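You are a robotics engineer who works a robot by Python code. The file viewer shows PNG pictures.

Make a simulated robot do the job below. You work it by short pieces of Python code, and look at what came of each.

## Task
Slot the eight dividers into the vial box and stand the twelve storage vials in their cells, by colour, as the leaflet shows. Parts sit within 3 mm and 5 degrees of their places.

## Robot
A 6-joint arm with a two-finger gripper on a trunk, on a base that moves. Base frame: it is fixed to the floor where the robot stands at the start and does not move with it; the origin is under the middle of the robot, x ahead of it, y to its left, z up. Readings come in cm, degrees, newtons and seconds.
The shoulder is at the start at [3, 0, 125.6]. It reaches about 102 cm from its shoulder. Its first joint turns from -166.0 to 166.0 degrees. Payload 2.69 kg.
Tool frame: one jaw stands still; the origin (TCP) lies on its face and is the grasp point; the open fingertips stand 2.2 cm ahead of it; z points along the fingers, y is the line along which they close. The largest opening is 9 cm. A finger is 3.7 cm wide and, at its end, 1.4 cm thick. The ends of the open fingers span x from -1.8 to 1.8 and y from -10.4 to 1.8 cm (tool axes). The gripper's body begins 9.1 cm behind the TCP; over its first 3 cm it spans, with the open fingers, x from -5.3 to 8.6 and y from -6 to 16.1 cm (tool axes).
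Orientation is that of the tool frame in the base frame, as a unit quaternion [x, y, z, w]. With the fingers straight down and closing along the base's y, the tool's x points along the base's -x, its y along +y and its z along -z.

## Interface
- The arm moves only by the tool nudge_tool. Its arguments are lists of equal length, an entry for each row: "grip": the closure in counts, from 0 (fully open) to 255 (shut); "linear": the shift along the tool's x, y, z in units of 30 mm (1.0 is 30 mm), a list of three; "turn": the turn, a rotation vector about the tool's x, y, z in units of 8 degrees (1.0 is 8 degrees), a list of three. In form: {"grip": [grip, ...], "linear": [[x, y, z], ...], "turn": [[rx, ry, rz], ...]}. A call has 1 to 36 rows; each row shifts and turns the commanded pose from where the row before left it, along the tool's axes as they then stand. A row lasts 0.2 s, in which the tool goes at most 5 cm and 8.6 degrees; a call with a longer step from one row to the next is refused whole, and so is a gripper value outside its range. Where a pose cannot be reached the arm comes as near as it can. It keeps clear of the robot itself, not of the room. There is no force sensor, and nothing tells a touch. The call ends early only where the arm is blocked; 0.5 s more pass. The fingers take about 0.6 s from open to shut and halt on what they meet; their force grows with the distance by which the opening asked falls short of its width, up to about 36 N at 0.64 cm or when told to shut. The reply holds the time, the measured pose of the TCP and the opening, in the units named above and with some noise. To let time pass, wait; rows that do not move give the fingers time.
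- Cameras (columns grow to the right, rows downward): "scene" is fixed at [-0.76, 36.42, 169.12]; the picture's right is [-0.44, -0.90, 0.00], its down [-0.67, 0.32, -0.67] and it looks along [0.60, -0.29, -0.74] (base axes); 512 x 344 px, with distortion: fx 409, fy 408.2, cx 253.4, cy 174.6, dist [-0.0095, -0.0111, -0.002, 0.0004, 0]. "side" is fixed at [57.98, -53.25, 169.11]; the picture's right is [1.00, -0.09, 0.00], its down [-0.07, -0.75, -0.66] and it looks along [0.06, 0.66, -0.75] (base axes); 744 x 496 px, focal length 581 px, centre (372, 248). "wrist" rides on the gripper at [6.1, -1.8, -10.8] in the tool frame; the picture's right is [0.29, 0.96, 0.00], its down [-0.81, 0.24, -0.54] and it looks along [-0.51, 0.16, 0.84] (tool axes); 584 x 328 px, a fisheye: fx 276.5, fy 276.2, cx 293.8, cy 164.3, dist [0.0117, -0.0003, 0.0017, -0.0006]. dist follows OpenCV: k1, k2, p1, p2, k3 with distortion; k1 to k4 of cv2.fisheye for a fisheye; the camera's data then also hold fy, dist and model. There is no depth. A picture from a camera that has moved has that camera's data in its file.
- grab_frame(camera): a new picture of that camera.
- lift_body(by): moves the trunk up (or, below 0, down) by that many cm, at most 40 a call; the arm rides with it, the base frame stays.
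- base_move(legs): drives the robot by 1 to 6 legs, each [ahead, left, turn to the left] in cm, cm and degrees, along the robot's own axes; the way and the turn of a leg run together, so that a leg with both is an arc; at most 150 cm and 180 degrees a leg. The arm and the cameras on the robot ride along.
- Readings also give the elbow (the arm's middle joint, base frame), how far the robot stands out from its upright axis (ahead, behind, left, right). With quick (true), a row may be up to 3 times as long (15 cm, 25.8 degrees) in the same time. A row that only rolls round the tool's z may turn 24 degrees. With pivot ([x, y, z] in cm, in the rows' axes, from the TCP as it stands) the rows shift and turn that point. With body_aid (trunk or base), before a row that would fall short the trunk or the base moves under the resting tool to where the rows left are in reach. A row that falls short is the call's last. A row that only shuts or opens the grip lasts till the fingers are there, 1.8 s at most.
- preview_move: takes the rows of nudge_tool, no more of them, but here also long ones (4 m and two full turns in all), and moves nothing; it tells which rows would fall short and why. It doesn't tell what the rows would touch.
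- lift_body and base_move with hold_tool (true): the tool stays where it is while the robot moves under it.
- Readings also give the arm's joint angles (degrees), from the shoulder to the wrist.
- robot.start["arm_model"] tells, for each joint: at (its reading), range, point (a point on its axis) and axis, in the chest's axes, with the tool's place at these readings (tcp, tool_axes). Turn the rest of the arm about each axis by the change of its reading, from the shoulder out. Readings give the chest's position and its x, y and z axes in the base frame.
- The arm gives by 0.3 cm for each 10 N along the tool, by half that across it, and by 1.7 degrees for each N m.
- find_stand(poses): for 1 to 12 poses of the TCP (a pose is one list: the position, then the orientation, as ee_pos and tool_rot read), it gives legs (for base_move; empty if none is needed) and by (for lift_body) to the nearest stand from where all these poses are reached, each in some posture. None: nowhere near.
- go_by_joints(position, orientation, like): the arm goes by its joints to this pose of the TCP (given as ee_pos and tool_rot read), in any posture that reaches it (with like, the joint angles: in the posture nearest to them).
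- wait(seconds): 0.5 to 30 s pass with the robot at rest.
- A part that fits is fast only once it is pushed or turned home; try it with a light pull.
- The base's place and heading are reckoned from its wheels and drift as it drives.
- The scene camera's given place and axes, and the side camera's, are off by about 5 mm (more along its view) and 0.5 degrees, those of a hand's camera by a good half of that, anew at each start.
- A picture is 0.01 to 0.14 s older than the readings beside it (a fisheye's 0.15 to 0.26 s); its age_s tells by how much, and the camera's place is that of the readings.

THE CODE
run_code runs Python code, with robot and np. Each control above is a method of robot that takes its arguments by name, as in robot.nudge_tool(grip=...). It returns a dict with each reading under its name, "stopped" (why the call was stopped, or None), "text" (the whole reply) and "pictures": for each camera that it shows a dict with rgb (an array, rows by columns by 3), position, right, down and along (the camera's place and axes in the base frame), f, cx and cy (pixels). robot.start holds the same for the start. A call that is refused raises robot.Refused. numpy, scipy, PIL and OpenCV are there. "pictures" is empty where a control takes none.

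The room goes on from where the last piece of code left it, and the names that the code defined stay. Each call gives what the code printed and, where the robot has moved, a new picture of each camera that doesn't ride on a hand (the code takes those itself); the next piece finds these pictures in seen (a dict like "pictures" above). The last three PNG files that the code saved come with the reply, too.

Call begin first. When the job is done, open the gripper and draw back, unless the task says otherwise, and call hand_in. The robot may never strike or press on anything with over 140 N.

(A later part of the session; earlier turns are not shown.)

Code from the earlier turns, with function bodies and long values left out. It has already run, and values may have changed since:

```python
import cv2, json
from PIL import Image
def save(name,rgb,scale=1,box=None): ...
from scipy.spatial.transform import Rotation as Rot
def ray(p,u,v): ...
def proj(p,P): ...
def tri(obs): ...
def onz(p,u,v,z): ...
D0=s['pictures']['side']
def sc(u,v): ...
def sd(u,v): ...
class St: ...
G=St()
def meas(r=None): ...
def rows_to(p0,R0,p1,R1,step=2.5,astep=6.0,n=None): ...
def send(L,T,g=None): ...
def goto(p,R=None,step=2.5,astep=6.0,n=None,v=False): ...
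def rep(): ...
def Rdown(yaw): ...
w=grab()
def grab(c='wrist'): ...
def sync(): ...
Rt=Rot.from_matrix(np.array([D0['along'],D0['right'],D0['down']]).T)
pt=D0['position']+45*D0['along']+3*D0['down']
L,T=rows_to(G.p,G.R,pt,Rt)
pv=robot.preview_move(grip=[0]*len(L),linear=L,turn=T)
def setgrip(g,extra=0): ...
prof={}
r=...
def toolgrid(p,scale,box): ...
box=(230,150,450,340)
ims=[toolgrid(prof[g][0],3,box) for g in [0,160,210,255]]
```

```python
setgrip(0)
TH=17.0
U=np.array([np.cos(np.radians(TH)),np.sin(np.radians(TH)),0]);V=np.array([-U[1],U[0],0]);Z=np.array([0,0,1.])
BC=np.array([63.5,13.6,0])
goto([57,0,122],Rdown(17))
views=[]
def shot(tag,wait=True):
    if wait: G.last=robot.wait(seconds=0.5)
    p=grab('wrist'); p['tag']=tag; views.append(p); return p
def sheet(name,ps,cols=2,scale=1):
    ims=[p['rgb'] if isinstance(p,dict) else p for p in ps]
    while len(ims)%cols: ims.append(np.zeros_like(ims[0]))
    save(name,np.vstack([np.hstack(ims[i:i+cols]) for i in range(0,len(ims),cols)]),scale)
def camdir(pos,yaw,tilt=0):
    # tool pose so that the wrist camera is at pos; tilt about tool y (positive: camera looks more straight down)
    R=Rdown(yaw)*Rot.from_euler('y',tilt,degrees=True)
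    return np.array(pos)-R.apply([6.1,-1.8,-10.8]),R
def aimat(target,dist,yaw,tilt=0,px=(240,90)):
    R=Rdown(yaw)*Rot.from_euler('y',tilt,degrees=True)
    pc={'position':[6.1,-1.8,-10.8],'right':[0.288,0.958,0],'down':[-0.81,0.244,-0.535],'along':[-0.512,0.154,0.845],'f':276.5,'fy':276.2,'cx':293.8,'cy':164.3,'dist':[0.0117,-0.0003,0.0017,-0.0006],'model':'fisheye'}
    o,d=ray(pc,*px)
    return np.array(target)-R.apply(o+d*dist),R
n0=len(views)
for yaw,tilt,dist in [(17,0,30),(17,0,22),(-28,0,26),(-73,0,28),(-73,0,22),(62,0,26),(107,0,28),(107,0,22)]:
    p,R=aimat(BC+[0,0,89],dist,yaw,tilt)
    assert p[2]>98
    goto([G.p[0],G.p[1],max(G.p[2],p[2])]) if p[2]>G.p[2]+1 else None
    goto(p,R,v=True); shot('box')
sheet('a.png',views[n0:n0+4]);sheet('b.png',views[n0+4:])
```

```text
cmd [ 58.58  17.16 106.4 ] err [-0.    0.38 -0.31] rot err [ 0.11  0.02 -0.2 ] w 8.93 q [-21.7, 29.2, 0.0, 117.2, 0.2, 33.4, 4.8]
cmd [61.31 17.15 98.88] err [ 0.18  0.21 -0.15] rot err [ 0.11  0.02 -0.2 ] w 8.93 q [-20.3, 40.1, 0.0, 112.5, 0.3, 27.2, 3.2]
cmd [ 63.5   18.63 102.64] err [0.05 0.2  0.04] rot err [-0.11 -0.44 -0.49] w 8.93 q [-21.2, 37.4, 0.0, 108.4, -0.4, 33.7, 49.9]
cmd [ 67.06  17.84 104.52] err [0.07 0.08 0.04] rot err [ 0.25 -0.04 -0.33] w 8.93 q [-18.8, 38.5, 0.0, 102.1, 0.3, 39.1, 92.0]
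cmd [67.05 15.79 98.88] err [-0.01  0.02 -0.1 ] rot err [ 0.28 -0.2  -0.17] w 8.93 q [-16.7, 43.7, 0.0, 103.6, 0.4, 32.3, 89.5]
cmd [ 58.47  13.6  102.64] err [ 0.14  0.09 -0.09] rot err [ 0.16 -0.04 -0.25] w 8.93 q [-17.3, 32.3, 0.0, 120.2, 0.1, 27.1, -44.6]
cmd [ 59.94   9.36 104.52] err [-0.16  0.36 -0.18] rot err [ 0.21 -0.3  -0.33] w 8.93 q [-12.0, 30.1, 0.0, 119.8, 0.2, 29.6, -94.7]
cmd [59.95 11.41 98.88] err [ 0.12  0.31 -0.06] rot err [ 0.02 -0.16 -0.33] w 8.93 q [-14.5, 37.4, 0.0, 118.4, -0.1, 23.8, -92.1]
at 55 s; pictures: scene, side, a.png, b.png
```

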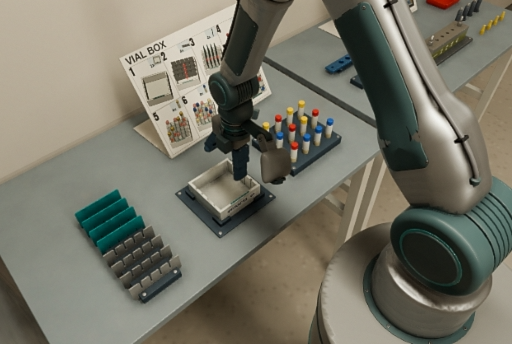

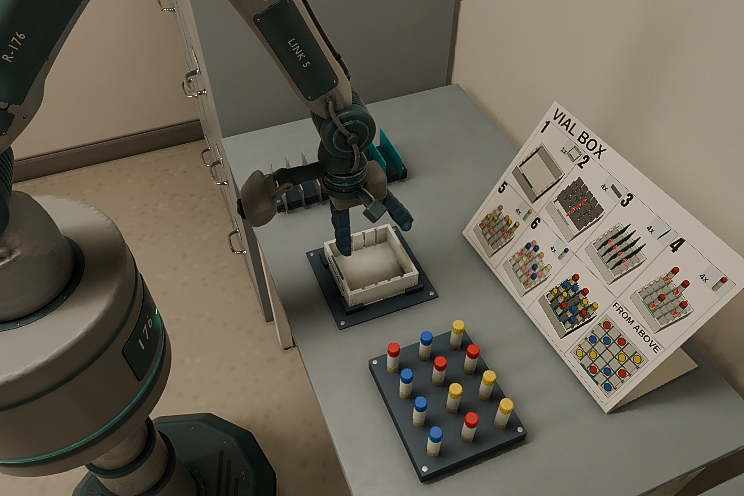

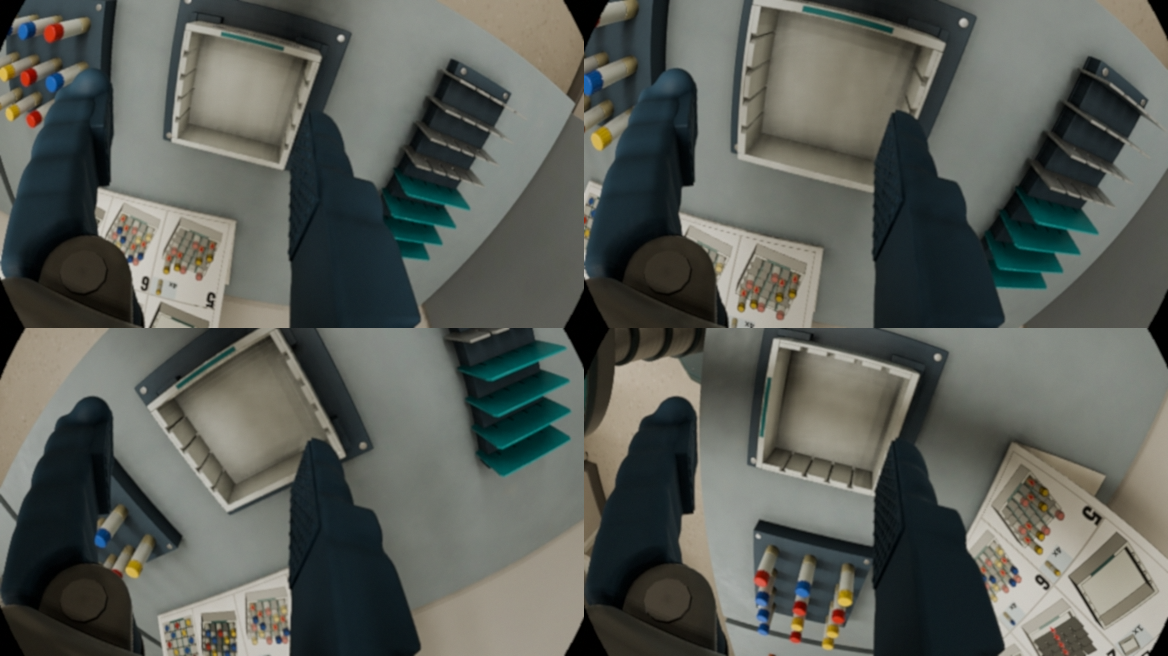

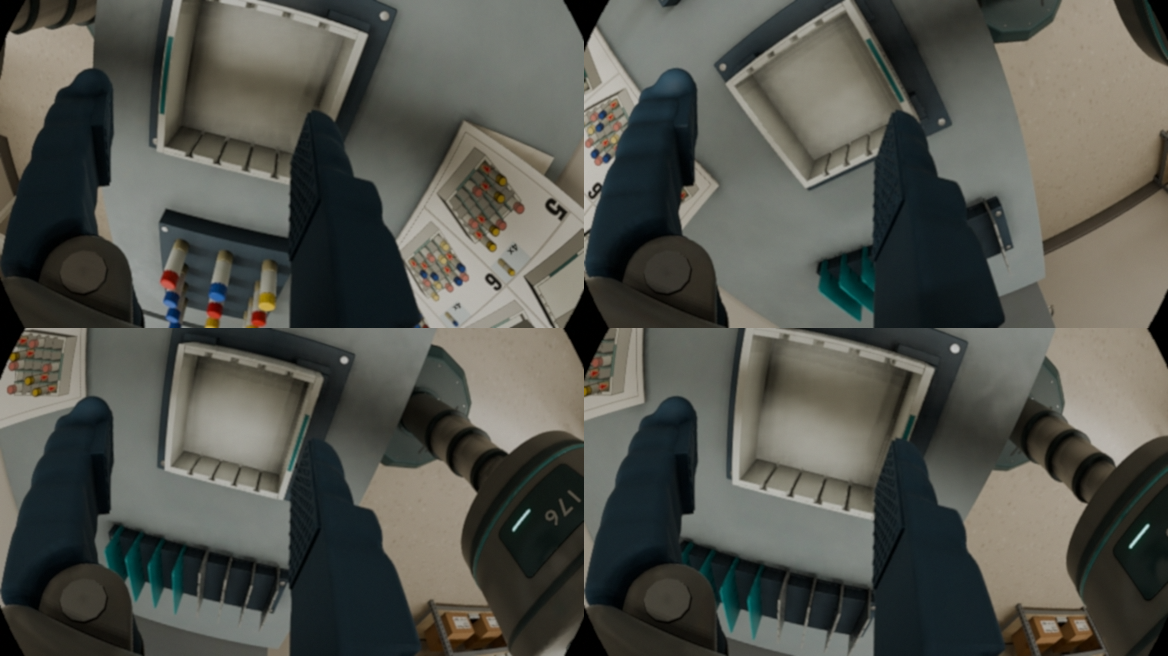

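```python
DC=np.array([58.5,40.0,0]); VC=np.array([72.4,-12.7,0])
n0=len(views)
goto([G.p[0],G.p[1],110])
for tgt,yaw,tilt,dist,px in [(BC+[0,0,87],107,0,38,(220,120)),(DC+[0,0,88],107,0,34,(240,70)),(DC+[0,0,88],62,0,34,(220,110)),(DC+[0,0,88],17,0,34,(200,130)),(DC+[0,0,88],-28,0,34,(220,110)),(DC+[0,0,88],-73,0,34,(240,70)),
   (BC+[0,0,87],-73,0,38,(220,120)),(BC+[0,0,87],17,0,38,(200,120)),(VC+[0,0,90],17,0,34,(200,110)),(VC+[0,0,90],-28,0,34,(200,110)),(VC+[0,0,90],62,0,34,(200,110)),(VC+[0,0,90],107,0,34,(200,110))]:
    p,R=aimat(tgt,dist,yaw,tilt,px)
    assert p[2]>104,p
    goto(p,R,v=True); shot('cal')
sheet('a.png',views[n0:n0+6]);sheet('b.png',views[n0+6:])
```

```text
cmd [ 59.63   1.5  109.98] err [-0.2   0.2  -0.16] rot err [ 0.21 -0.3  -0.33] w 8.93 q [-2.1, 22.7, 0.0, 120.8, 0.4, 36.1, -104.9]
cmd [ 53.66  35.71 109.79] err [ 0.33  0.31 -0.35] rot err [-0.04 -0.25 -0.33] w 8.93 q [-42.5, 31.7, 0.0, 105.1, -0.3, 42.9, -63.9]
cmd [ 48.77  36.55 107.88] err [ 0.29  0.24 -0.18] rot err [ 0.    0.   -0.41] w 8.93 q [-46.8, 30.2, 0.0, 111.5, 0.0, 38.2, -14.8]
cmd [ 46.3   45.37 106.29] err [ 0.38  0.52 -0.15] rot err [-0.08 -0.24 -0.45] w 8.93 q [-55.1, 37.2, 0.0, 101.1, -0.3, 41.4, 38.6]
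cmd [ 55.05  49.73 107.88] err [ 0.29  0.29 -0.07] rot err [-0.17 -0.19 -0.6 ] w 8.93 q [-50.8, 45.7, 0.0, 81.0, -0.3, 53.1, 79.6]
cmd [ 63.34  44.29 109.79] err [ 0.16  0.19 -0.12] rot err [-0.09  0.07 -0.17] w 8.93 q [-42.2, 46.6, 0.0, 75.9, 0.1, 57.4, 115.3]
cmd [ 67.37  25.7  109.98] err [-0.06  0.35  0.01] rot err [ 0.05 -0.32 -0.33] w 8.93 q [-26.3, 37.0, 0.0, 94.0, -0.1, 48.5, 99.9]
cmd [ 50.28  19.86 109.26] err [-0.    0.41 -0.02] rot err [-0.19 -0.26 -0.45] w 8.93 q [-29.7, 19.6, 0.0, 127.7, -0.6, 32.5, 13.6]
cmd [ 62.07  -6.14 109.24] err [-0.1   0.26 -0.33] rot err [ 0.    0.   -0.56] w 8.93 q [7.1, 26.4, 0.0, 116.0, 0.2, 37.5, -23.8]
cmd [ 69.74  -0.76 109.24] err [-0.02  0.05 -0.2 ] rot err [-0.14 -0.08 -0.35] w 8.93 q [0.6, 33.8, 0.0, 101.9, -0.1, 44.1, 27.9]
cmd [ 60.46 -15.36 109.24] err [-0.19  0.22 -0.09] rot err [-0.14 -0.22 -0.25] w 8.93 q [18.2, 26.6, 0.0, 115.3, 0.1, 37.7, -80.0]
cmd [ 65.84 -23.03 109.24] err [-0.53  0.28 -0.23] rot err [ 0.41 -0.02 -0.17] w 8.93 q [24.2, 34.5, 0.0, 100.7, 0.6, 44.7, -131.4]
at 93 s; pictures: scene, side, a.png, b.png
```

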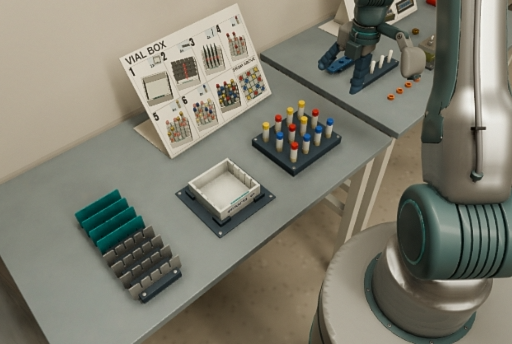

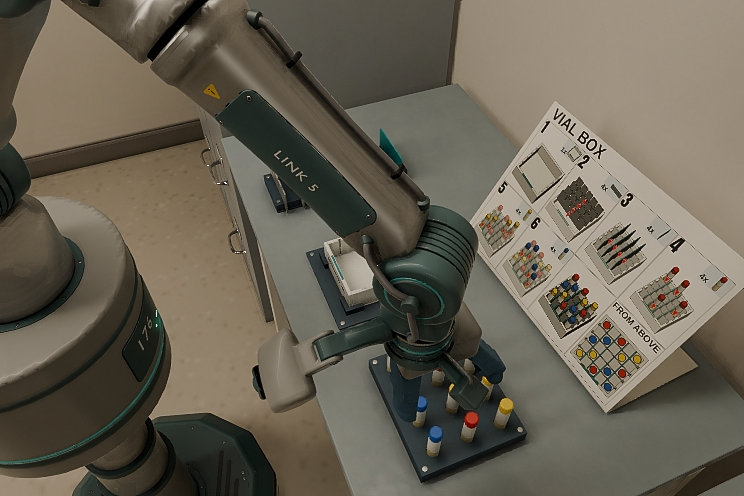

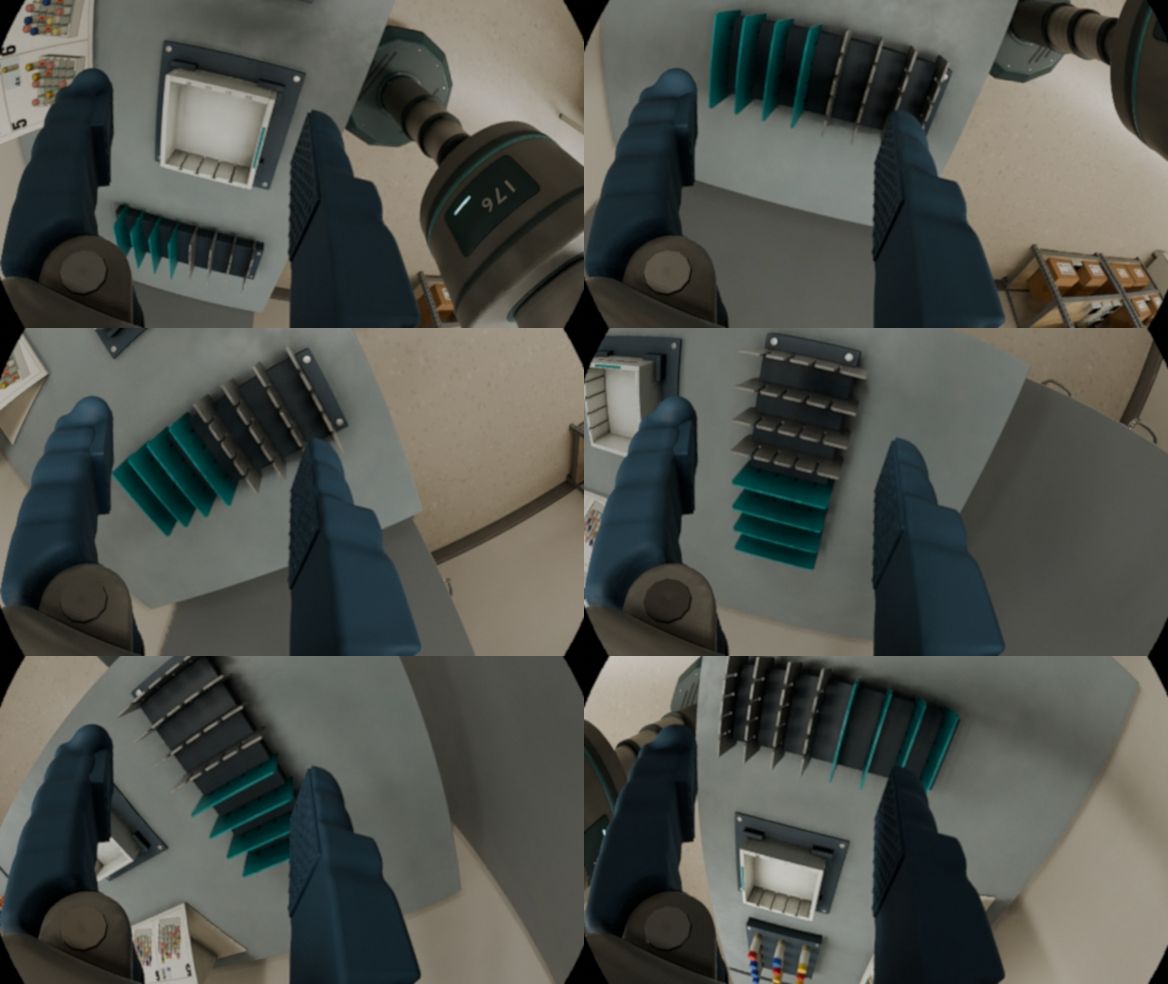

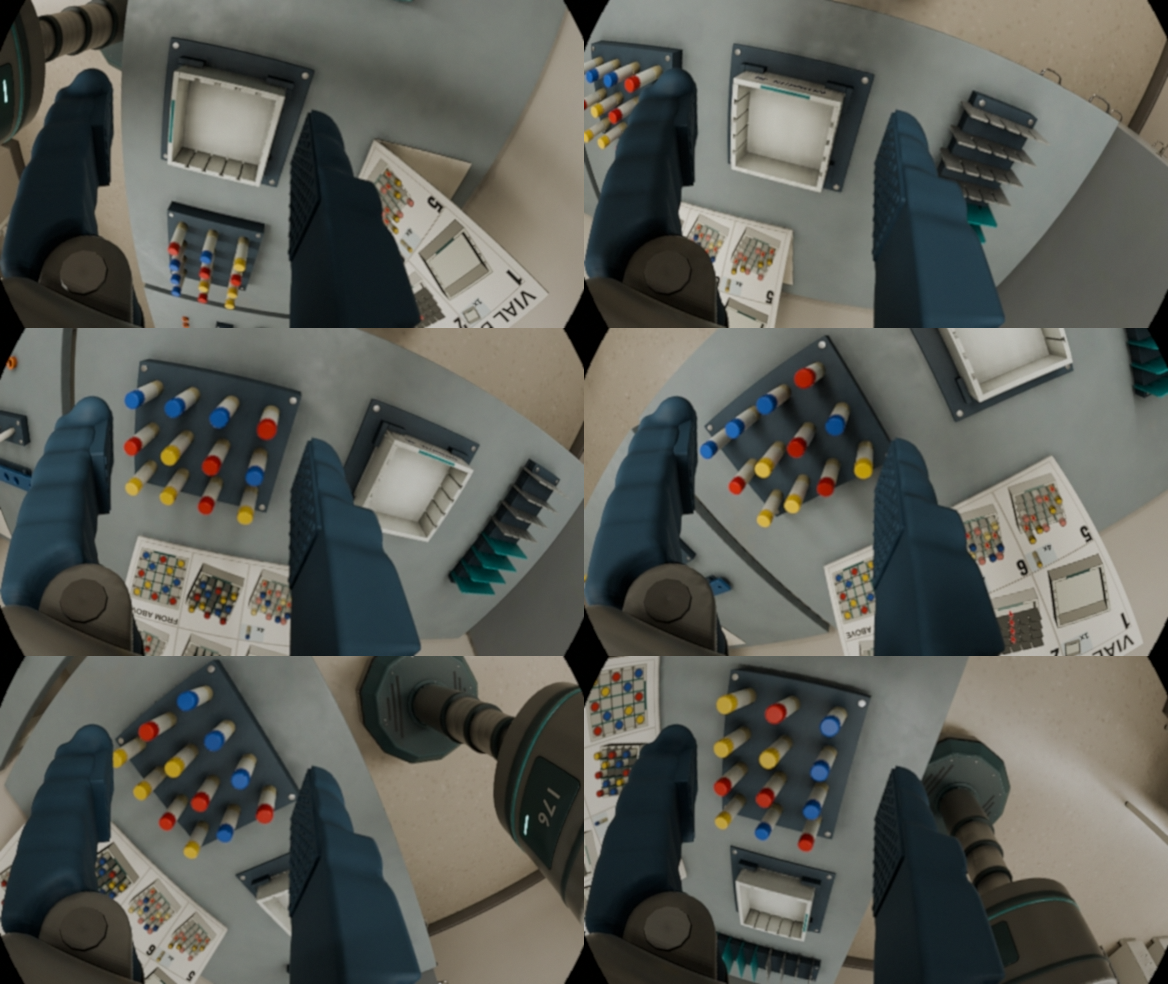

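```python
from scipy.optimize import least_squares
from scipy import ndimage as ndi
LM={'b_nl':[53.12,19.32,86.4],'b_nr':[57.91,3.1,86.4],'b_fl':[69.4,24.1,86.4],'b_fr':[74.2,7.9,86.4],
'v_nl':[62.6,-6.24,88.6],'v_nr':[67.66,-23.78,88.6],'v_fl':None,'v_fr':None,'d_nr':[47.0,32.4,87.8],'d_nl':[44.61,40.19,87.8]}
LM['v_fr']=onz(D0,521,430,88.6); LM['v_fl']=np.array(LM['v_nl'])+LM['v_fr']-np.array(LM['v_nr'])
LM={k:np.array(v,float) for k,v in LM.items()}
print(LM)
def blob(p,uv,rpx,search=9):
    g=p['rgb'].astype(np.float32).mean(2)
    u,v=uv;H,W=g.shape
    if not(6<u<W-6 and 6<v<H-6): return None
    s=max(rpx*0.6,0.9)
    d=ndi.gaussian_filter(g,s)-ndi.gaussian_filter(g,s*2)
    yy,xx=np.mgrid[:H,:W]
    mx=(d==ndi.maximum_filter(d,5))&((xx-u)**2+(yy-v)**2<search**2)&(d>4)
    best=None
    for y,x in zip(*np.nonzero(mx)):
        rr=np.hypot(xx-x,yy-y); ring=(rr>rpx+1.2)&(rr<rpx+2.4)
        bg=np.median(g[ring]); pk=g[y,x]
        if bg>85 or pk-bg<35: continue
        if np.percentile(g[ring],88)>bg+0.42*(pk-bg): continue
        m=rr<=rpx+1.6
        wgt=np.clip(g[m]-bg-0.25*(pk-bg),0,None)
        c=np.array([(wgt*xx[m]).sum(),(wgt*yy[m]).sum()])/wgt.sum()
        dd=np.hypot(*(c-uv))
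        if best is None or dd<best[0]: best=(dd,c)
    return None if best is None else best[1]
obs=[]
for i,p in enumerate(views):
    for k,X in LM.items():
        uv=proj(p,X)[0]; dist=np.linalg.norm(X-p['position'])
        c=blob(p,uv,0.38*276/dist,11)
        if c is not None: obs.append((i,k,c))
print(len(obs))
for i,k,c in obs: print(i,k,(c-proj(views[i],LM[k])[0]).round(1),end='; ')
# mount as given
ms=[]
for p in views:
    Rc=Rot.from_matrix(np.array([p['right'],p['down'],p['along']]).T)
    ms.append(np.r_[p['R'].inv().apply(p['position']-p['ee']),(p['R'].inv()*Rc).as_rotvec()])
ms=np.array(ms);print('\n',ms.mean(0),ms.std(0))
```

```text
{'b_nl': array([53.12, 19.32, 86.4 ]), 'b_nr': array([57.91,  3.1 , 86.4 ]), 'b_fl': array([69.4, 24.1, 86.4]), 'b_fr': array([74.2,  7.9, 86.4]), 'v_nl': array([62.6 , -6.24, 88.6 ]), 'v_nr': array([ 67.66, -23.78,  88.6 ]), 'v_fl': array([77.6882492 , -1.67181314, 88.6       ]), 'v_fr': array([ 82.7482492 , -19.21181314,  88.6       ]), 'd_nr': array([47. , 32.4, 87.8]), 'd_nl': array([44.61, 40.19, 87.8 ])}
65
0 b_nl [6.7 4.3]; 0 d_nr [9.5 5. ]; 0 d_nl [7.3 4.4]; 2 b_nr [5.6 0.8]; 2 b_fl [11.1  0.8]; 2 v_fl [4.4 0. ]; 3 b_fl [ 8.1 -4.8]; 3 v_nl [3.6 0.1]; 3 v_fl [ 2.6 -1. ]; 4 v_nl [ 3.7 -1.6]; 5 b_nl [2.5 7.2]; 5 b_fr [0.6 8.2]; 5 d_nr [4.1 8.2]; 6 b_nr [-3.1  3.9]; 6 d_nr [-0.8  6.7]; 7 b_nr [-3.6  5.7]; 7 d_nr [-2.4  8.5]; 8 b_nl [-1.2  4.5]; 8 b_nr [-2.4  4.2]; 8 b_fr [-3.4  5.4]; 8 d_nr [-0.2  6.2]; 9 d_nr [-0.5  7.1]; 9 d_nl [ 0.7 -0.4]; 10 b_fl [0.8 8.2]; 10 d_nr [3.5 9.3]; 10 d_nl [2.9 8.7]; 11 b_nl [3.2 3.9]; 11 d_nr [6.2 4.2]; 11 d_nl [6.9 5.1]; 12 b_fl [4.8 1.8]; 12 d_nr [ 3.8 -0.8]; 13 b_nl [ 1.5 -1.1]; 13 b_fl [ 3.5 -1.5]; 13 v_fl [ 1.  -0.5]; 13 d_nr [ 2.7 -2.6]; 13 d_nl [3.4 0.6]; 14 b_nl [ 2.7 -4. ]; 14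 b_fl [ 5.6 -4.5]; 14 b_fr [ 4.6 -1.4]; 14 v_nl [ 3.  -0.6]; 14 v_fl [ 1.7 -1.5]; 15 b_nl [6.1 4.9]; 15 b_nr [3.8 4.9]; 15 b_fl [5.9 4.9]; 15 v_nl [3.5 4.3]; 15 d_nr [8.5 5.5]; 15 d_nl [7.1 5.1]; 16 b_nl [4.6 3.6]; 16 b_nr [4.6 4.9]; 16 v_nl [5.2 5.2]; 16 v_nr [2.9 6.1]; 16 v_fl [5.  2.2]; 16 d_nr [6.3 3.6]; 16 d_nl [-9.1  4.5]; 17 b_fr [8.5 2.4]; 17 v_nl [7.7 1.2]; 17 v_nr [4.6 3.7]; 18 b_fr [1.7 4.7]; 18 v_nl [1.3 5.3]; 18 v_fr [1.4 4.3]; 19 b_nr [-1.7  2.4]; 19 b_fr [-1.   2.9]; 19 v_nl [-2.2  2.5]; 19 v_nr [-5.4  2.8]; 19 v_fr [-1.7  3.7]; 
 [  6.12608215  -1.82739614 -10.84456223  -0.48603294  -0.36127988
   1.24249983] [0.11974011 0.08599945 0.08307961 0.00222188 0.00190492 0.0011527 ]
at 93 s; pictures: none, as the robot has not moved
```

```python
def camRp(p): return np.array(p['position'],float),Rot.from_matrix(np.array([p['right'],p['down'],p['along']]).T)
def withpose(p,o,R):
    q=dict(p); M=R.as_matrix(); q['position']=o;q['right']=M[:,0];q['down']=M[:,1];q['along']=M[:,2]; return q
M0=ms.mean(0)
def corr(p,x,mode='cam'):
    if mode=='cam': o,R=camRp(p)
    else: o=p['ee']+p['R'].apply(M0[:3]);R=p['R']*Rot.from_rotvec(M0[3:])
    return withpose(p,o+R.apply(x[:3]),R*Rot.from_rotvec(x[3:6]))
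keys=list(LM)
def BA(mode,obs):
    def f(x):
        cs={i:corr(views[i],x,mode) for i in set(o[0] for o in obs)}
        return np.concatenate([proj(cs[i],x[6+3*keys.index(k):9+3*keys.index(k)])[0]-c for i,k,c in obs])
    x0=np.r_[np.zeros(6),np.concatenate([LM[k] for k in keys])]
    s=least_squares(f,x0,loss='soft_l1',f_scale=0.4)
    return s.x,f(s.x).reshape(-1,2)
for mode in ['cam','ee']:
    x,res=BA(mode,obs)
    print(mode,x[:3].round(3),np.degrees(x[3:6]).round(2),'median',np.median(np.hypot(*res.T)).round(2))
    print(np.hypot(*res.T).round(1))
    print(dict(zip(keys,x[6:].reshape(-1,3).round(2).tolist())))
print((ms-M0)[:,:3].round(2))
```

```text
cam [-0.065 -2.537  3.894] [-0.   -0.25  0.08] median 0.54
[ 0.5  1.1  1.4  0.3  0.3  0.5  1.1  1.   0.3  1.1  0.3  0.3  0.7  0.5
  0.4  0.7  1.4  0.3  0.2  0.4  0.5  0.5  7.1  0.7  1.   0.7  0.7  0.7
  0.2  0.2  0.6  0.8  0.8  0.9  2.2  5.   0.5  0.2  0.8  0.4  0.6  0.5
  0.4  0.6  0.1  0.2  0.7  0.1  0.1  0.2  0.6  0.4  0.9 13.3  0.7  0.7
  0.4  0.2  0.3  0.2  0.8  0.5  0.9  0.4  0.2]
{'b_nl': [53.18, 20.01, 82.1], 'b_nr': [58.13, 3.74, 82.02], 'b_fl': [69.43, 24.99, 82.27], 'b_fr': [74.47, 8.65, 82.02], 'v_nl': [62.82, -5.61, 84.11], 'v_nr': [68.15, -23.19, 84.28], 'v_fl': [77.53, -1.15, 84.14], 'v_fr': [82.89, -18.76, 84.14], 'd_nr': [46.95, 33.24, 83.91], 'd_nl': [44.66, 40.93, 83.78]}
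ee [-0.12  -1.41   1.932] [-0.22 -0.25  0.15] median 0.56
[ 0.6  0.1  1.2  0.6  1.   0.4  0.7  0.6  0.8  0.2  0.5  0.4  1.   1.1
  0.9  0.3  1.3  0.2  0.2  0.1  0.3  1.5  7.2  0.4  0.6  0.5  1.7  2.3
  1.9  0.2  0.6  0.6  0.4  0.2  2.9  5.   1.   0.8  0.9  0.9  0.6  0.6
  0.9  0.2  1.   0.7  1.3  0.2  0.3  0.4  0.9  0.1  0.3 13.6  0.4  0.5
  0.5  0.4  0.5  0.2  0.5  0.2  0.4  0.3  0.2]
{'b_nl': [53.27, 19.94, 84.38], 'b_nr': [58.18, 3.66, 84.42], 'b_fl': [69.5, 24.84, 84.53], 'b_fr': [74.44, 8.52, 84.51], 'v_nl': [62.85, -5.67, 86.47], 'v_nr': [68.16, -23.26, 86.56], 'v_fl': [77.52, -1.27, 86.54], 'v_fr': [82.94, -18.83, 86.42], 'd_nr': [47.0, 33.16, 86.2], 'd_nl': [44.76, 40.83, 86.0]}
[[ 0.09  0.08  0.06]
 [-0.06  0.1  -0.01]
 [ 0.21  0.12  0.03]
 [ 0.11 -0.01 -0.  ]
 [ 0.14 -0.13  0.16]
 [ 0.    0.13  0.08]
 [ 0.02  0.03 -0.08]
 [-0.13  0.06 -0.11]
 [-0.01 -0.1  -0.1 ]
 [-0.13 -0.15 -0.02]
 [-0.18  0.06  0.09]
 [ 0.17 -0.05 -0.01]
 [-0.04  0.01 -0.04]
 [ 0.02 -0.03 -0.08]
 [ 0.01 -0.1   0.  ]
 [-0.16 -0.02 -0.1 ]
 [ 0.11 -0.14 -0.04]
 [ 0.09  0.03 -0.1 ]
 [-0.03  0.09  0.12]
 [-0.23  0.01  0.15]]
at 93 s; pictures: none, as the robot has not moved
```

```python
def aimat2(target,dist,yaw,tx,ty,px):
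    R=Rdown(yaw)*Rot.from_euler('xy',[tx,ty],degrees=True)
    pc={'position':[6.1,-1.8,-10.8],'right':[0.288,0.958,0],'down':[-0.81,0.244,-0.535],'along':[-0.512,0.154,0.845],'f':276.5,'fy':276.2,'cx':293.8,'cy':164.3,'dist':[0.0117,-0.0003,0.0017,-0.0006],'model':'fisheye'}
    o,d=ray(pc,*px)
    return np.array(target)-R.apply(o+d*dist),R
goto([60,5,110],Rdown(17))
for i in range(3):
    G.last=robot.wait(seconds=0.5);p=grab();print(p['position'],p['along'],p['right'],p['ee'])
n0=len(views)
for yaw,tx,ty,dist,px in [(17,0,25,33,(205,130)),(17,0,-20,36,(205,110)),(17,22,0,35,(205,110)),(17,-22,0,35,(205,110)),(107,0,25,33,(205,130)),(107,20,10,35,(205,120)),(-73,0,25,33,(205,130)),(-73,-20,10,35,(205,120))]:
    p,R=aimat2(BC+[0,0,86.4],dist,yaw,tx,ty,px)
    low=min((p+R.apply(q))[2] for q in [(0,0,2.3),(0,-11,1),(0,16,-9),(8.6,0,-9)])
    assert low>99,(p,low)
    goto(p,R,v=True); shot('tilt')
sheet('a.png',views[n0:n0+4]);sheet('b.png',views[n0+4:])
goto([60,10,110],Rdown(-73))
```

```text
[ 54.33   1.94 120.75] [ 0.4509  0.2939 -0.8428] [-0.5523  0.8336 -0.0047] [ 59.79   5.42 109.88]
[ 54.33   1.94 120.75] [ 0.4508  0.2939 -0.8428] [-0.5523  0.8336 -0.0047] [ 59.79   5.42 109.88]
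[ 54.33   1.94 120.75] [ 0.4508  0.2939 -0.8428] [-0.5523  0.8336 -0.0047] [ 59.79   5.42 109.88]
cmd [ 60.02  20.83 106.39] err [ 0.13  0.23 -0.07] rot err [ 0.1  -0.12 -0.17] w 8.93 q [-23.4, 43.6, 0.0, 92.1, 3.0, 68.7, 4.9]
cmd [ 46.08  17.82 103.33] err [2.14 0.88 0.47] rot err [-1.99  7.06 -0.44] w 8.93 q [-30.9, 22.0, 0.0, 141.3, -36.7, 5.2, 50.6]
cmd [ 50.93  26.36 101.88] err [ 2.14  0.55 -0.53] rot err [-2.41  6.99 -0.57] w 8.93 q [-43.2, 41.6, 0.0, 106.9, -21.7, 50.1, 42.0]
cmd [ 55.38  11.82 108.56] err [ 2.96  0.95 -0.66] rot err [-1.67  6.77 -0.39] w 8.93 q [-5.7, 31.0, 0.0, 114.0, 27.7, 49.4, -30.5]
cmd [ 56.27  10.12 106.39] err [ 2.69  0.82 -0.76] rot err [-2.26  6.81 -0.38] w 8.93 q [-25.9, 33.8, 0.0, 114.6, -32.8, 47.8, -56.5]
cmd [ 51.18   3.   103.48] err [2.21 0.65 0.24] rot err [-2.14  6.69 -0.39] w 8.93 q [-10.2, 22.2, 0.0, 142.0, -79.6, 8.0, -20.2]
cmd [ 70.73  17.08 106.39] err [-13.92 -10.76  -2.5 ] rot err [   7.24   23.25 -145.02] w 8.93 q [-9.3, 24.1, 0.0, 139.1, -149.8, 3.0, 21.5]
cmd [ 63.14  19.25 109.29] err [ -6.22 -13.    -5.44] rot err [  39.78   19.95 -139.08] w 8.93 q [-9.3, 24.1, 0.0, 138.9, -148.4, 2.8, 20.2]
at 118 s; pictures: scene, side, a.png, b.png
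```

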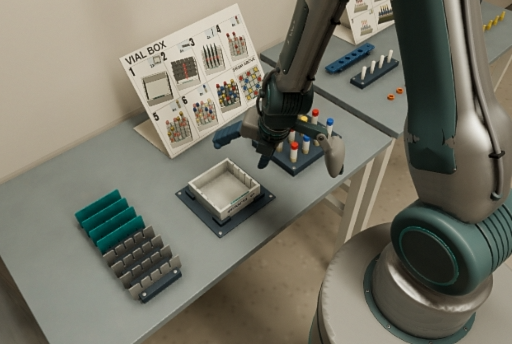

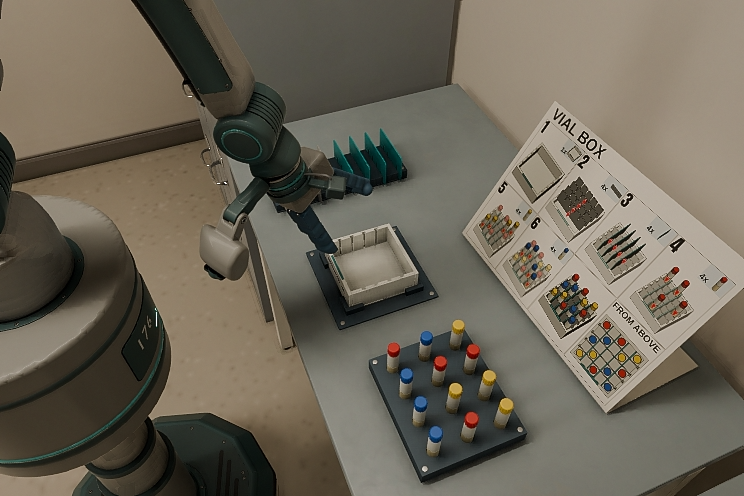

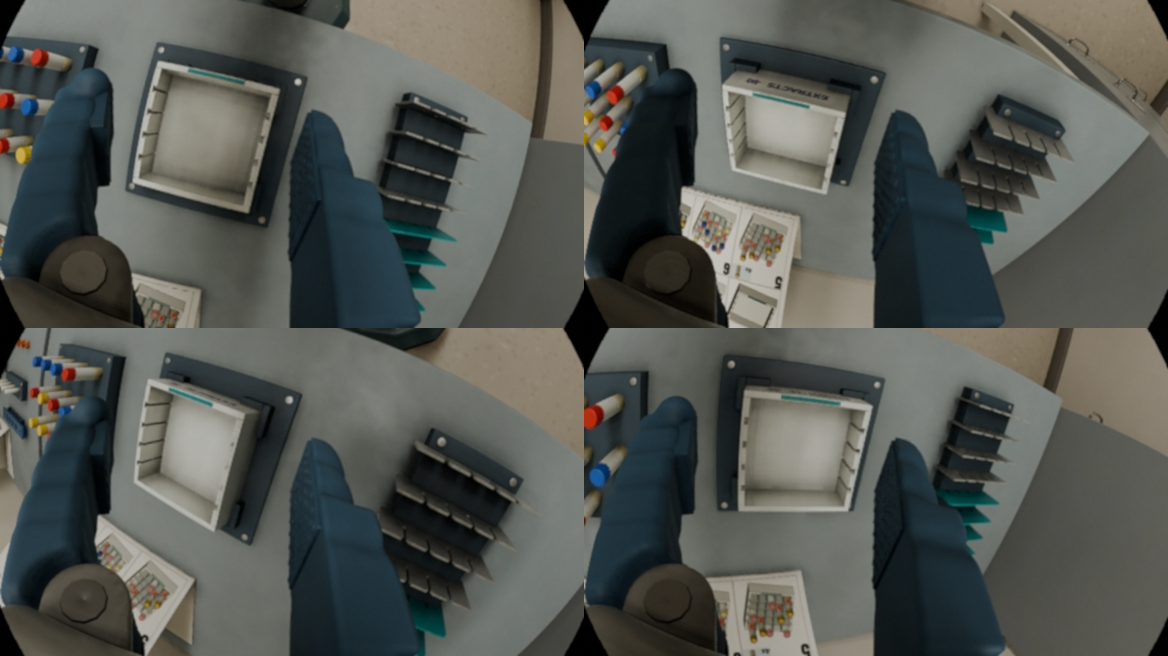

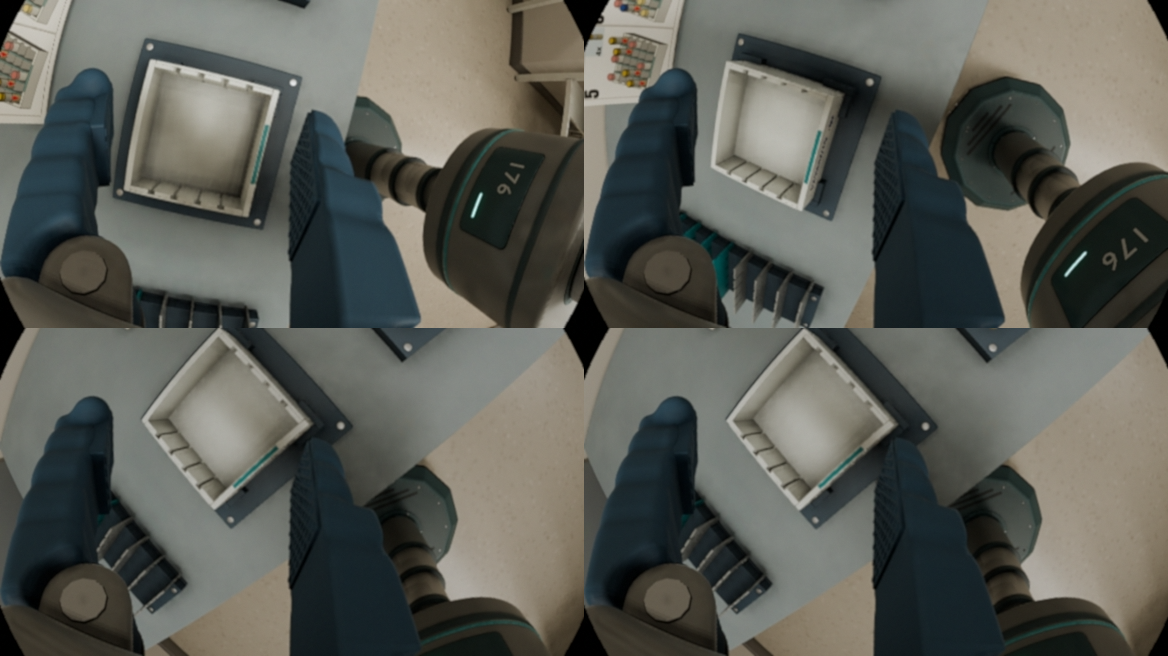

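```python
print(G.last['text']); print([k for k in G.last])
sync()
print(G.p,(G.R*Rdown(0).inv()).as_euler('zyx',degrees=True))
def goto(p,R=None,step=2.5,astep=6.0,n=None,v=False,pre=True):
    p=np.array(p,float); R=G.R if R is None else R
    L,T=rows_to(G.p,G.R,p,R,step,astep,n)
    if pre and (np.linalg.norm(p-G.p)>6 or (G.R.inv()*R).magnitude()>0.15):
        t=robot.preview_move(grip=[G.grip]*len(L[:36]),linear=L[:36],turn=T[:36])['text']
        if 'every row is in reach' not in t: raise RuntimeError('preview: '+t)
    r=send(L,T); G.p,G.R=p,R
    pm,Rm=meas()
    if r['stopped'] or np.linalg.norm(pm-p)>1.2 or (Rm.inv()*R).magnitude()>0.04 or 'short' in r['text']:
        rep(); G.p,G.R=pm,Rm
        raise RuntimeError(r['text'])
    if v: rep()
    return r
L,T=rows_to(G.p,G.R,np.array([60,8,112.]),Rdown(100))
print(robot.preview_move(grip=[0]*len(L),linear=L,turn=T)['text'])
```

```text
clock: 118.4
ee_pos: [56.53, 7.58, 104.35]
tool_rot: [0.919, -0.355, 0.149, -0.081]
width: 8.93
joint angles: [-10.9, 23.0, 0.0, 139.5, -152.8, 2.5, 25.7]
elbow: [33.52, 3.82, 161.66]
out of reach, approached as far as the arm can: row 1 (row 1: joint 4 at its end (1 is at the shoulder); short by 1.1 cm and 4.0 degrees)
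joints allow a turn about the tool's z of: [160.0, -200.0]
trunk travel left (down, up): [-32.5, 21.5]
robot x, y, heading: [11.1, -0.25, 0.0]
stands out: [53.1, 27.0, 27.0, 27.0]
chest position: [11.59, -0.02, 125.67]
chest axes: [[1.0, -0.0004, -0.0026], [0.0004, 1.0, -0.0003], [0.0026, 0.0003, 1.0]]
['stopped', 'text', 'clock', 'ee_pos', 'tool_rot', 'width', 'joint angles', 'elbow', 'out of reach, approached as far as the arm can', "joints allow a turn about the tool's z of", 'trunk travel left (down, up)', 'robot x, y, heading', 'stands out', 'chest position', 'chest axes', 'pictures']
[ 56.5    7.59 104.39] [138.20496331 -19.36520087   2.61942817]
would fall short: row 1, 2, 3, 4, 5, 6, 7, 8 (row 1: the arm can't take that pose from this posture; short by 1.0 cm and 5.0 degrees; another posture of the arm reaches the last pose; with body_aid the robot looks for a place from which the rows are in reach)
at 119 s; pictures: scene, side
```

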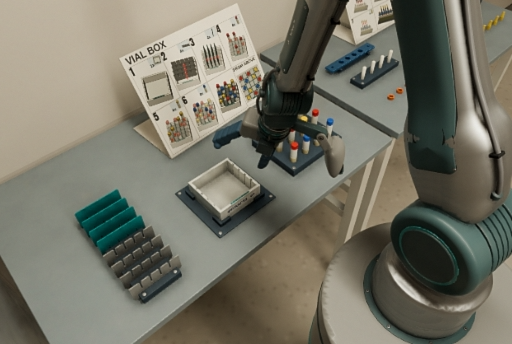

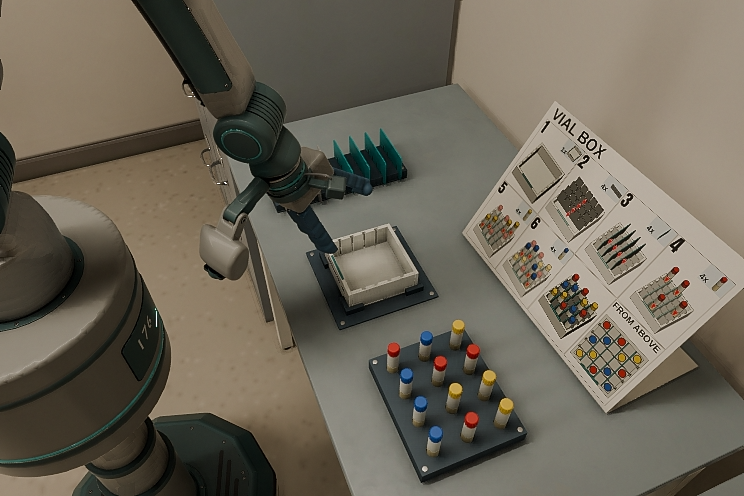

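```python
r=robot.lift_body(by=8); print(r['ee_pos'])
r=robot.go_by_joints(position=[58,7,124],orientation=Rdown(107).as_quat().tolist(),like=[-9,15,0,120,0,45,-98]); print(r['text'])
r=robot.lift_body(by=-16); print(r['text'])
sync()
def goto(p,R=None,step=2.5,astep=6.0,n=None,v=False,pre=True):
    p=np.array(p,float); R=G.R if R is None else R
    L,T=rows_to(G.p,G.R,p,R,step,astep,n)
    if pre and (np.linalg.norm(p-G.p)>6 or (G.R.inv()*R).magnitude()>0.15):
        t=robot.preview_move(grip=[G.grip]*len(L[:36]),linear=L[:36],turn=T[:36])['text']
        if 'every row is in reach' not in t: raise RuntimeError('preview: '+t)
    r=send(L,T); G.p,G.R=p,R
    pm,Rm=meas()
    if r['stopped'] or np.linalg.norm(pm-p)>1.2 or (Rm.inv()*R).magnitude()>0.04 or 'out of reach' in r['text']:
        rep(); G.p,G.R=pm,Rm
        raise RuntimeError(r['text'])
    if v: rep()
    return r
```

```text
[56.58, 7.76, 112.35]
clock: 124.6
ee_pos: [57.86, 6.94, 124.04]
tool_rot: [0.806, -0.593, -0.001, 0.002]
width: 8.93
joint angles: [-9.2, 15.4, 0.0, 119.6, -0.2, 45.0, -97.9]
elbow: [28.86, 2.34, 171.51]
trunk travel left (down, up): [-40.5, 13.5]
robot x, y, heading: [11.1, -0.25, 0.0]
stands out: [57.3, 27.0, 27.0, 27.0]
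chest position: [11.62, 0.05, 133.65]
chest axes: [[1.0, -0.0004, -0.0024], [0.0004, 1.0, -0.0004], [0.0024, 0.0004, 1.0]]
clock: 127.0
ee_pos: [57.92, 6.84, 108.15]
tool_rot: [0.804, -0.594, 0.0, 0.001]
width: 8.93
joint angles: [-9.1, 15.5, 0.0, 119.6, -0.1, 44.9, -97.9]
elbow: [28.72, 2.03, 155.54]
trunk travel left (down, up): [-24.5, 29.5]
robot x, y, heading: [11.1, -0.25, 0.0]
stands out: [57.3, 27.0, 27.0, 27.0]
chest position: [11.65, 0.05, 117.63]
chest axes: [[1.0, -0.0004, -0.0024], [0.0004, 1.0, -0.0003], [0.0024, 0.0003, 1.0]]
at 128 s; pictures: scene, side
```

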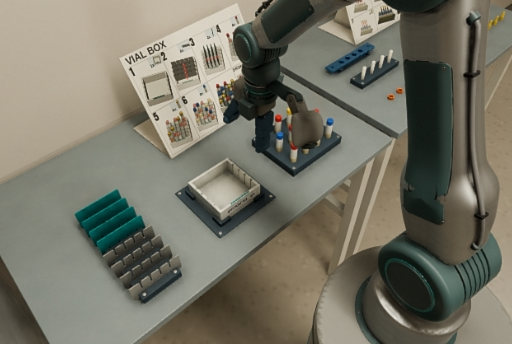

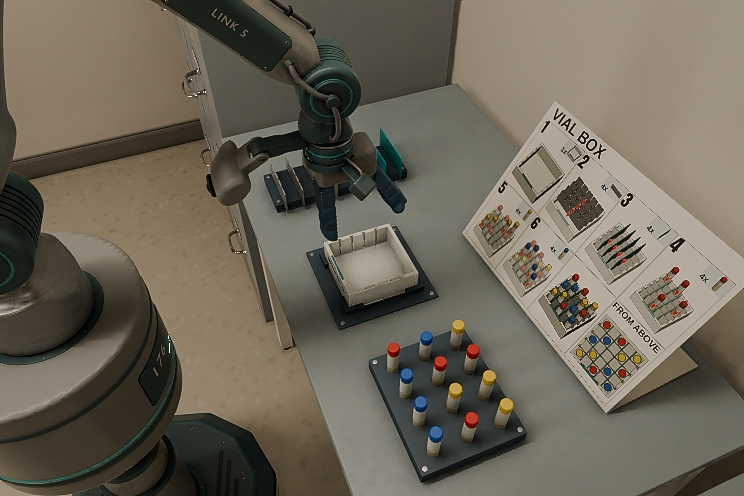

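```python
LM0=dict(LM)
LM={k:v+np.array([0.1,0.65,0]) for k,v in LM0.items()}
def detect(views,LM,x=np.zeros(6),search=9):
    obs=[]
    for i,p in enumerate(views):
        q=corr(p,x)
        for k,X in LM.items():
            uv=proj(q,X)[0]; dist=np.linalg.norm(X-p['position'])
            c=blob(p,uv,0.38*276/dist,search)
            if c is not None: obs.append((i,k,c))
    return obs
obs=detect(views,LM)
x,res=BA('cam',obs)
LM={k:x[6+3*i:9+3*i] for i,k in enumerate(keys)}
obs=detect(views,LM,x[:6],3)
for mode in ['ee','cam']:
    x,res=BA(mode,obs)
    print(mode,len(obs),x[:3].round(3),np.degrees(x[3:6]).round(2),'median',np.median(np.hypot(*res.T)).round(2))
    print(dict(zip(keys,x[6:].reshape(-1,3).round(2).tolist())))
for i in range(len(views)):
    print(i,[(k,res[j].round(1).tolist()) for j,(ii,k,c) in enumerate(obs) if ii==i])
```

```text
ee 102 [-0.126 -0.19   0.198] [-0.06 -0.17  0.16] median 0.55
{'b_nl': [53.25, 19.97, 86.49], 'b_nr': [58.12, 3.68, 86.49], 'b_fl': [69.57, 24.86, 86.53], 'b_fr': [74.43, 8.56, 86.5], 'v_nl': [62.81, -5.66, 88.52], 'v_nr': [68.12, -23.25, 88.54], 'v_fl': [77.54, -1.23, 88.57], 'v_fr': [82.97, -18.8, 88.39], 'd_nr': [46.95, 33.18, 88.33], 'd_nl': [44.65, 40.84, 88.32]}
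cam 102 [-0.061 -0.055  0.058] [ 0.01 -0.24  0.15] median 0.69
{'b_nl': [53.2, 20.05, 86.65], 'b_nr': [58.11, 3.76, 86.62], 'b_fl': [69.46, 24.96, 86.76], 'b_fr': [74.4, 8.64, 86.64], 'v_nl': [62.8, -5.6, 88.68], 'v_nr': [68.1, -23.17, 88.79], 'v_fl': [77.52, -1.15, 88.71], 'v_fr': [82.9, -18.75, 88.61], 'd_nr': [46.92, 33.3, 88.47], 'd_nl': [44.62, 40.97, 88.53]}
0 [('b_nl', [0.1, 0.6]), ('v_nl', [-0.0, 0.9]), ('d_nr', [-0.2, 0.7]), ('d_nl', [0.1, 1.0])]
1 [('b_nl', [-0.3, -0.4]), ('d_nr', [-0.5, 0.2])]
2 [('b_nr', [-0.2, 0.3]), ('b_fl', [-0.9, 0.1]), ('v_fl', [-0.7, 0.1])]
3 [('b_fl', [-0.6, -0.9]), ('v_nl', [0.3, -1.1]), ('v_fl', [-0.0, -0.5])]
4 [('b_fl', [0.5, 0.4]), ('v_nl', [0.5, 0.8])]
5 [('b_nl', [-0.4, 0.4]), ('b_fr', [0.1, -0.0]), ('d_nr', [-0.6, 0.3])]
6 [('b_nr', [-0.5, 0.3]), ('d_nr', [-0.3, 0.4])]
7 [('b_nr', [-0.7, -0.9]), ('d_nr', [1.0, -0.6])]
8 [('b_nl', [-0.2, -0.1]), ('b_nr', [-0.5, -0.2]), ('b_fr', [0.1, -0.1]), ('d_nr', [-0.5, -0.2])]
9 [('d_nr', [-0.7, 0.5])]
10 [('b_fl', [-0.2, -1.0]), ('d_nr', [0.4, -0.8]), ('d_nl', [0.5, -0.2])]
11 [('b_nl', [-0.1, -0.3]), ('d_nr', [-0.2, -0.5]), ('d_nl', [-0.0, -0.3])]
12 [('b_fl', [0.1, -0.1]), ('d_nr', [-0.1, -0.9])]
13 [('b_nl', [0.8, -0.3]), ('b_fl', [0.7, 0.1]), ('v_fl', [0.8, 0.2])]
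14 [('b_nl', [0.3, 0.3]), ('b_fl', [0.1, 0.3]), ('b_fr', [0.4, 0.1]), ('v_nl', [0.3, -0.1]), ('v_fl', [0.4, 0.4])]
15 [('b_nl', [-0.2, -0.4]), ('b_nr', [-0.2, -0.4]), ('b_fl', [0.1, -0.1]), ('v_nl', [-0.3, -0.2]), ('d_nr', [0.1, -0.1]), ('d_nl', [0.1, 0.2])]
16 [('b_nl', [-0.0, 0.0]), ('b_nr', [0.3, -0.1]), ('v_nl', [-0.0, -0.3]), ('v_nr', [-0.1, 0.2]), ('v_fl', [0.3, -0.3]), ('d_nr', [-0.5, 0.4])]
17 [('b_fr', [-0.7, -1.1]), ('v_nl', [-0.8, -0.6]), ('v_nr', [0.2, -0.7])]
18 [('b_fr', [-0.0, 0.2]), ('v_nl', [-0.2, 0.1]), ('v_nr', [-1.1, -0.2]), ('v_fr', [-0.0, 0.0])]
19 [('b_nr', [0.2, 0.9]), ('b_fr', [-0.1, 0.9]), ('v_nl', [0.3, 0.9]), ('v_nr', [0.2, 0.2]), ('v_fr', [0.0, -0.0])]
20 [('b_nl', [0.5, -0.6]), ('b_nr', [-0.2, -0.8]), ('b_fl', [0.4, -0.8]), ('v_nl', [-0.3, -0.8]), ('d_nr', [0.5, -0.8])]
21 [('b_nl', [-0.6, -1.9]), ('b_nr', [-0.4, -1.9]), ('v_nl', [-0.2, -1.5]), ('d_nr', [-0.5, -1.4]), ('d_nl', [-0.3, -0.6])]
22 [('b_nl', [-0.1, 0.1]), ('b_nr', [0.4, 0.8]), ('b_fl', [0.2, 0.1]), ('v_nl', [0.2, 1.0]), ('d_nr', [-0.3, 0.2]), ('d_nl', [-0.2, 0.4])]
23 [('b_nl', [1.8, 0.8]), ('b_nr', [1.2, 0.6]), ('b_fr', [1.3, 0.2]), ('v_nl', [0.9, 0.4]), ('d_nr', [1.6, 1.3])]
24 [('b_nl', [-0.5, 0.4]), ('b_fl', [-0.6, 0.7]), ('b_fr', [-0.8, -0.1])]
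25 [('b_nl', [1.3, -0.0]), ('b_nr', [1.4, -0.2]), ('b_fr', [1.6, -0.5]), ('d_nr', [0.9, 0.2])]
26 [('b_nl', [-0.4, -0.0]), ('b_nr', [-0.7, -0.0]), ('v_nl', [-0.5, -0.1]), ('d_nr', [-0.3, -0.1])]
27 [('b_nl', [0.3, 1.0]), ('b_nr', [0.6, 0.6]), ('v_nl', [0.9, 0.2]), ('d_nr', [0.2, 0.7])]
at 128 s; pictures: none, as the robot has not moved
```

```python
def prior_pose(p,x):
    # fuse camera-given pose and TCP reading
    o1,R1=camRp(p); o2=p['ee']+p['R'].apply(M0[:3]); R2=p['R']*Rot.from_rotvec(M0[3:])
    o=(o1+o2)/2; R=R1*Rot.from_rotvec((R1.inv()*R2).as_rotvec()/2)
    return o+R.apply(x[:3]),R*Rot.from_rotvec(x[3:6])
def BA2(obs,x0):
    ids=sorted(set(o[0] for o in obs)); nk=len(keys)
    byv={i:[(keys.index(k),c) for ii,k,c in obs if ii==i] for i in ids}
    def cams(x):
        out={}
        for j,i in enumerate(ids):
            d=x[6+3*nk+6*j:12+3*nk+6*j]; o,R=prior_pose(views[i],x)
            out[i]=withpose(views[i],o+d[:3],Rot.from_rotvec(d[3:])*R)
        return out
    def f(x):
        cs=cams(x); X=x[6:6+3*nk].reshape(-1,3); r=[]
        for i in ids:
            r.append(((proj(cs[i],X[[a for a,c in byv[i]]])-np.array([c for a,c in byv[i]]))/0.2).ravel())
        d=x[6+3*nk:].reshape(-1,6)
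        r.append((d[:,:3]/0.05).ravel()); r.append((d[:,3:]/0.001).ravel())
        return np.concatenate(r)
    s=least_squares(f,np.r_[x0,np.zeros(6*len(ids))],loss='soft_l1',f_scale=1.5,x_scale='jac')
    return s.x,cams(s.x),f(s.x)
x2,cams,rr=BA2(obs,x)
XC=x2[:6]; LM={k:x2[6+3*i:9+3*i] for i,k in enumerate(keys)}
print(XC[:3].round(3),np.degrees(XC[3:]).round(3)); print({k:v.round(2).tolist() for k,v in LM.items()})
print('px rms',(rr[:2*len(obs)]*0.2).std(), 'pose d',x2[36:].reshape(-1,6).std(0))
e1=(LM['b_fl']+LM['b_fr']-LM['b_nl']-LM['b_nr'])/2; e2=(LM['b_nl']+LM['b_fl']-LM['b_nr']-LM['b_fr'])/2
print(np.linalg.norm(e1),np.linalg.norm(e2),np.degrees(np.arctan2(e1[1],e1[0])),np.degrees(np.arctan2(-e2[0],e2[1])))
TH=float((np.degrees(np.arctan2(e1[1],e1[0]))+np.degrees(np.arctan2(-e2[0],e2[1])))/2)
U=np.array([np.cos(np.radians(TH)),np.sin(np.radians(TH)),0]);V=np.array([-U[1],U[0],0])
BC=sum(LM[k] for k in ['b_nl','b_nr','b_fl','b_fr'])/4; BC[2]=0
def W(u,v=None,z=None):
    a=np.array(u,float) if v is None else np.array([u,v,z],float)
    return BC+a@np.array([U,V,Z])
def B(P): return (np.array(P)-BC)@np.array([U,V,Z]).T
print(TH,BC,{k:B(v).round(2).tolist() for k,v in LM.items()})
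def rect(p,O,ex,ey,rx,ry,ppc=40):
    xs=np.arange(rx[0],rx[1],1/ppc);ys=np.arange(ry[0],ry[1],1/ppc)
    X,Y=np.meshgrid(xs,ys);P=O+X[...,None]*ex+Y[...,None]*ey
    uv=proj(p,P.reshape(-1,3)).reshape(X.shape+(2,)).astype(np.float32)
    return cv2.remap(p['rgb'],uv[...,0],uv[...,1],cv2.INTER_CUBIC)
ims=[rect(cams[i],W(0,0,90.9),-V,-U,(-7.5,7.5),(-7.5,7.5),40) for i in [1,4,7,20]]
sheet('a.png',ims)
```

```text
[-0.095 -0.11   0.175] [ 0.041 -0.224  0.137]
{'b_nl': [53.26, 19.99, 86.54], 'b_nr': [58.13, 3.72, 86.57], 'b_fl': [69.53, 24.9, 86.6], 'b_fr': [74.41, 8.61, 86.6], 'v_nl': [62.81, -5.6, 88.62], 'v_nr': [68.06, -23.14, 88.76], 'v_fl': [77.54, -1.19, 88.56], 'v_fr': [82.73, -18.78, 88.85], 'd_nr': [46.95, 33.23, 88.33], 'd_nl': [44.64, 40.89, 88.33]}
px rms 0.10971762632157661 pose d [0.03871616 0.03156538 0.04052939 0.00046709 0.00042438 0.00074943]
16.99500397427419 16.991095462786717 16.75226565488638 16.690023502116414
16.721144578501395 [63.83205014 14.30604875  0.        ] {'b_nl': [-8.49, 8.49, 86.54], 'b_nr': [-8.5, -8.5, 86.57], 'b_fl': [8.5, 8.5, 86.6], 'b_fr': [8.49, -8.5, 86.6], 'v_nl': [-6.71, -18.77, 88.62], 'v_nr': [-6.72, -37.08, 88.76], 'v_fl': [8.67, -18.79, 88.56], 'v_fr': [8.58, -37.12, 88.85], 'd_nr': [-10.72, 22.98, 88.33], 'd_nl': [-10.74, 30.98, 88.33]}
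at 128 s; pictures: a.png
```

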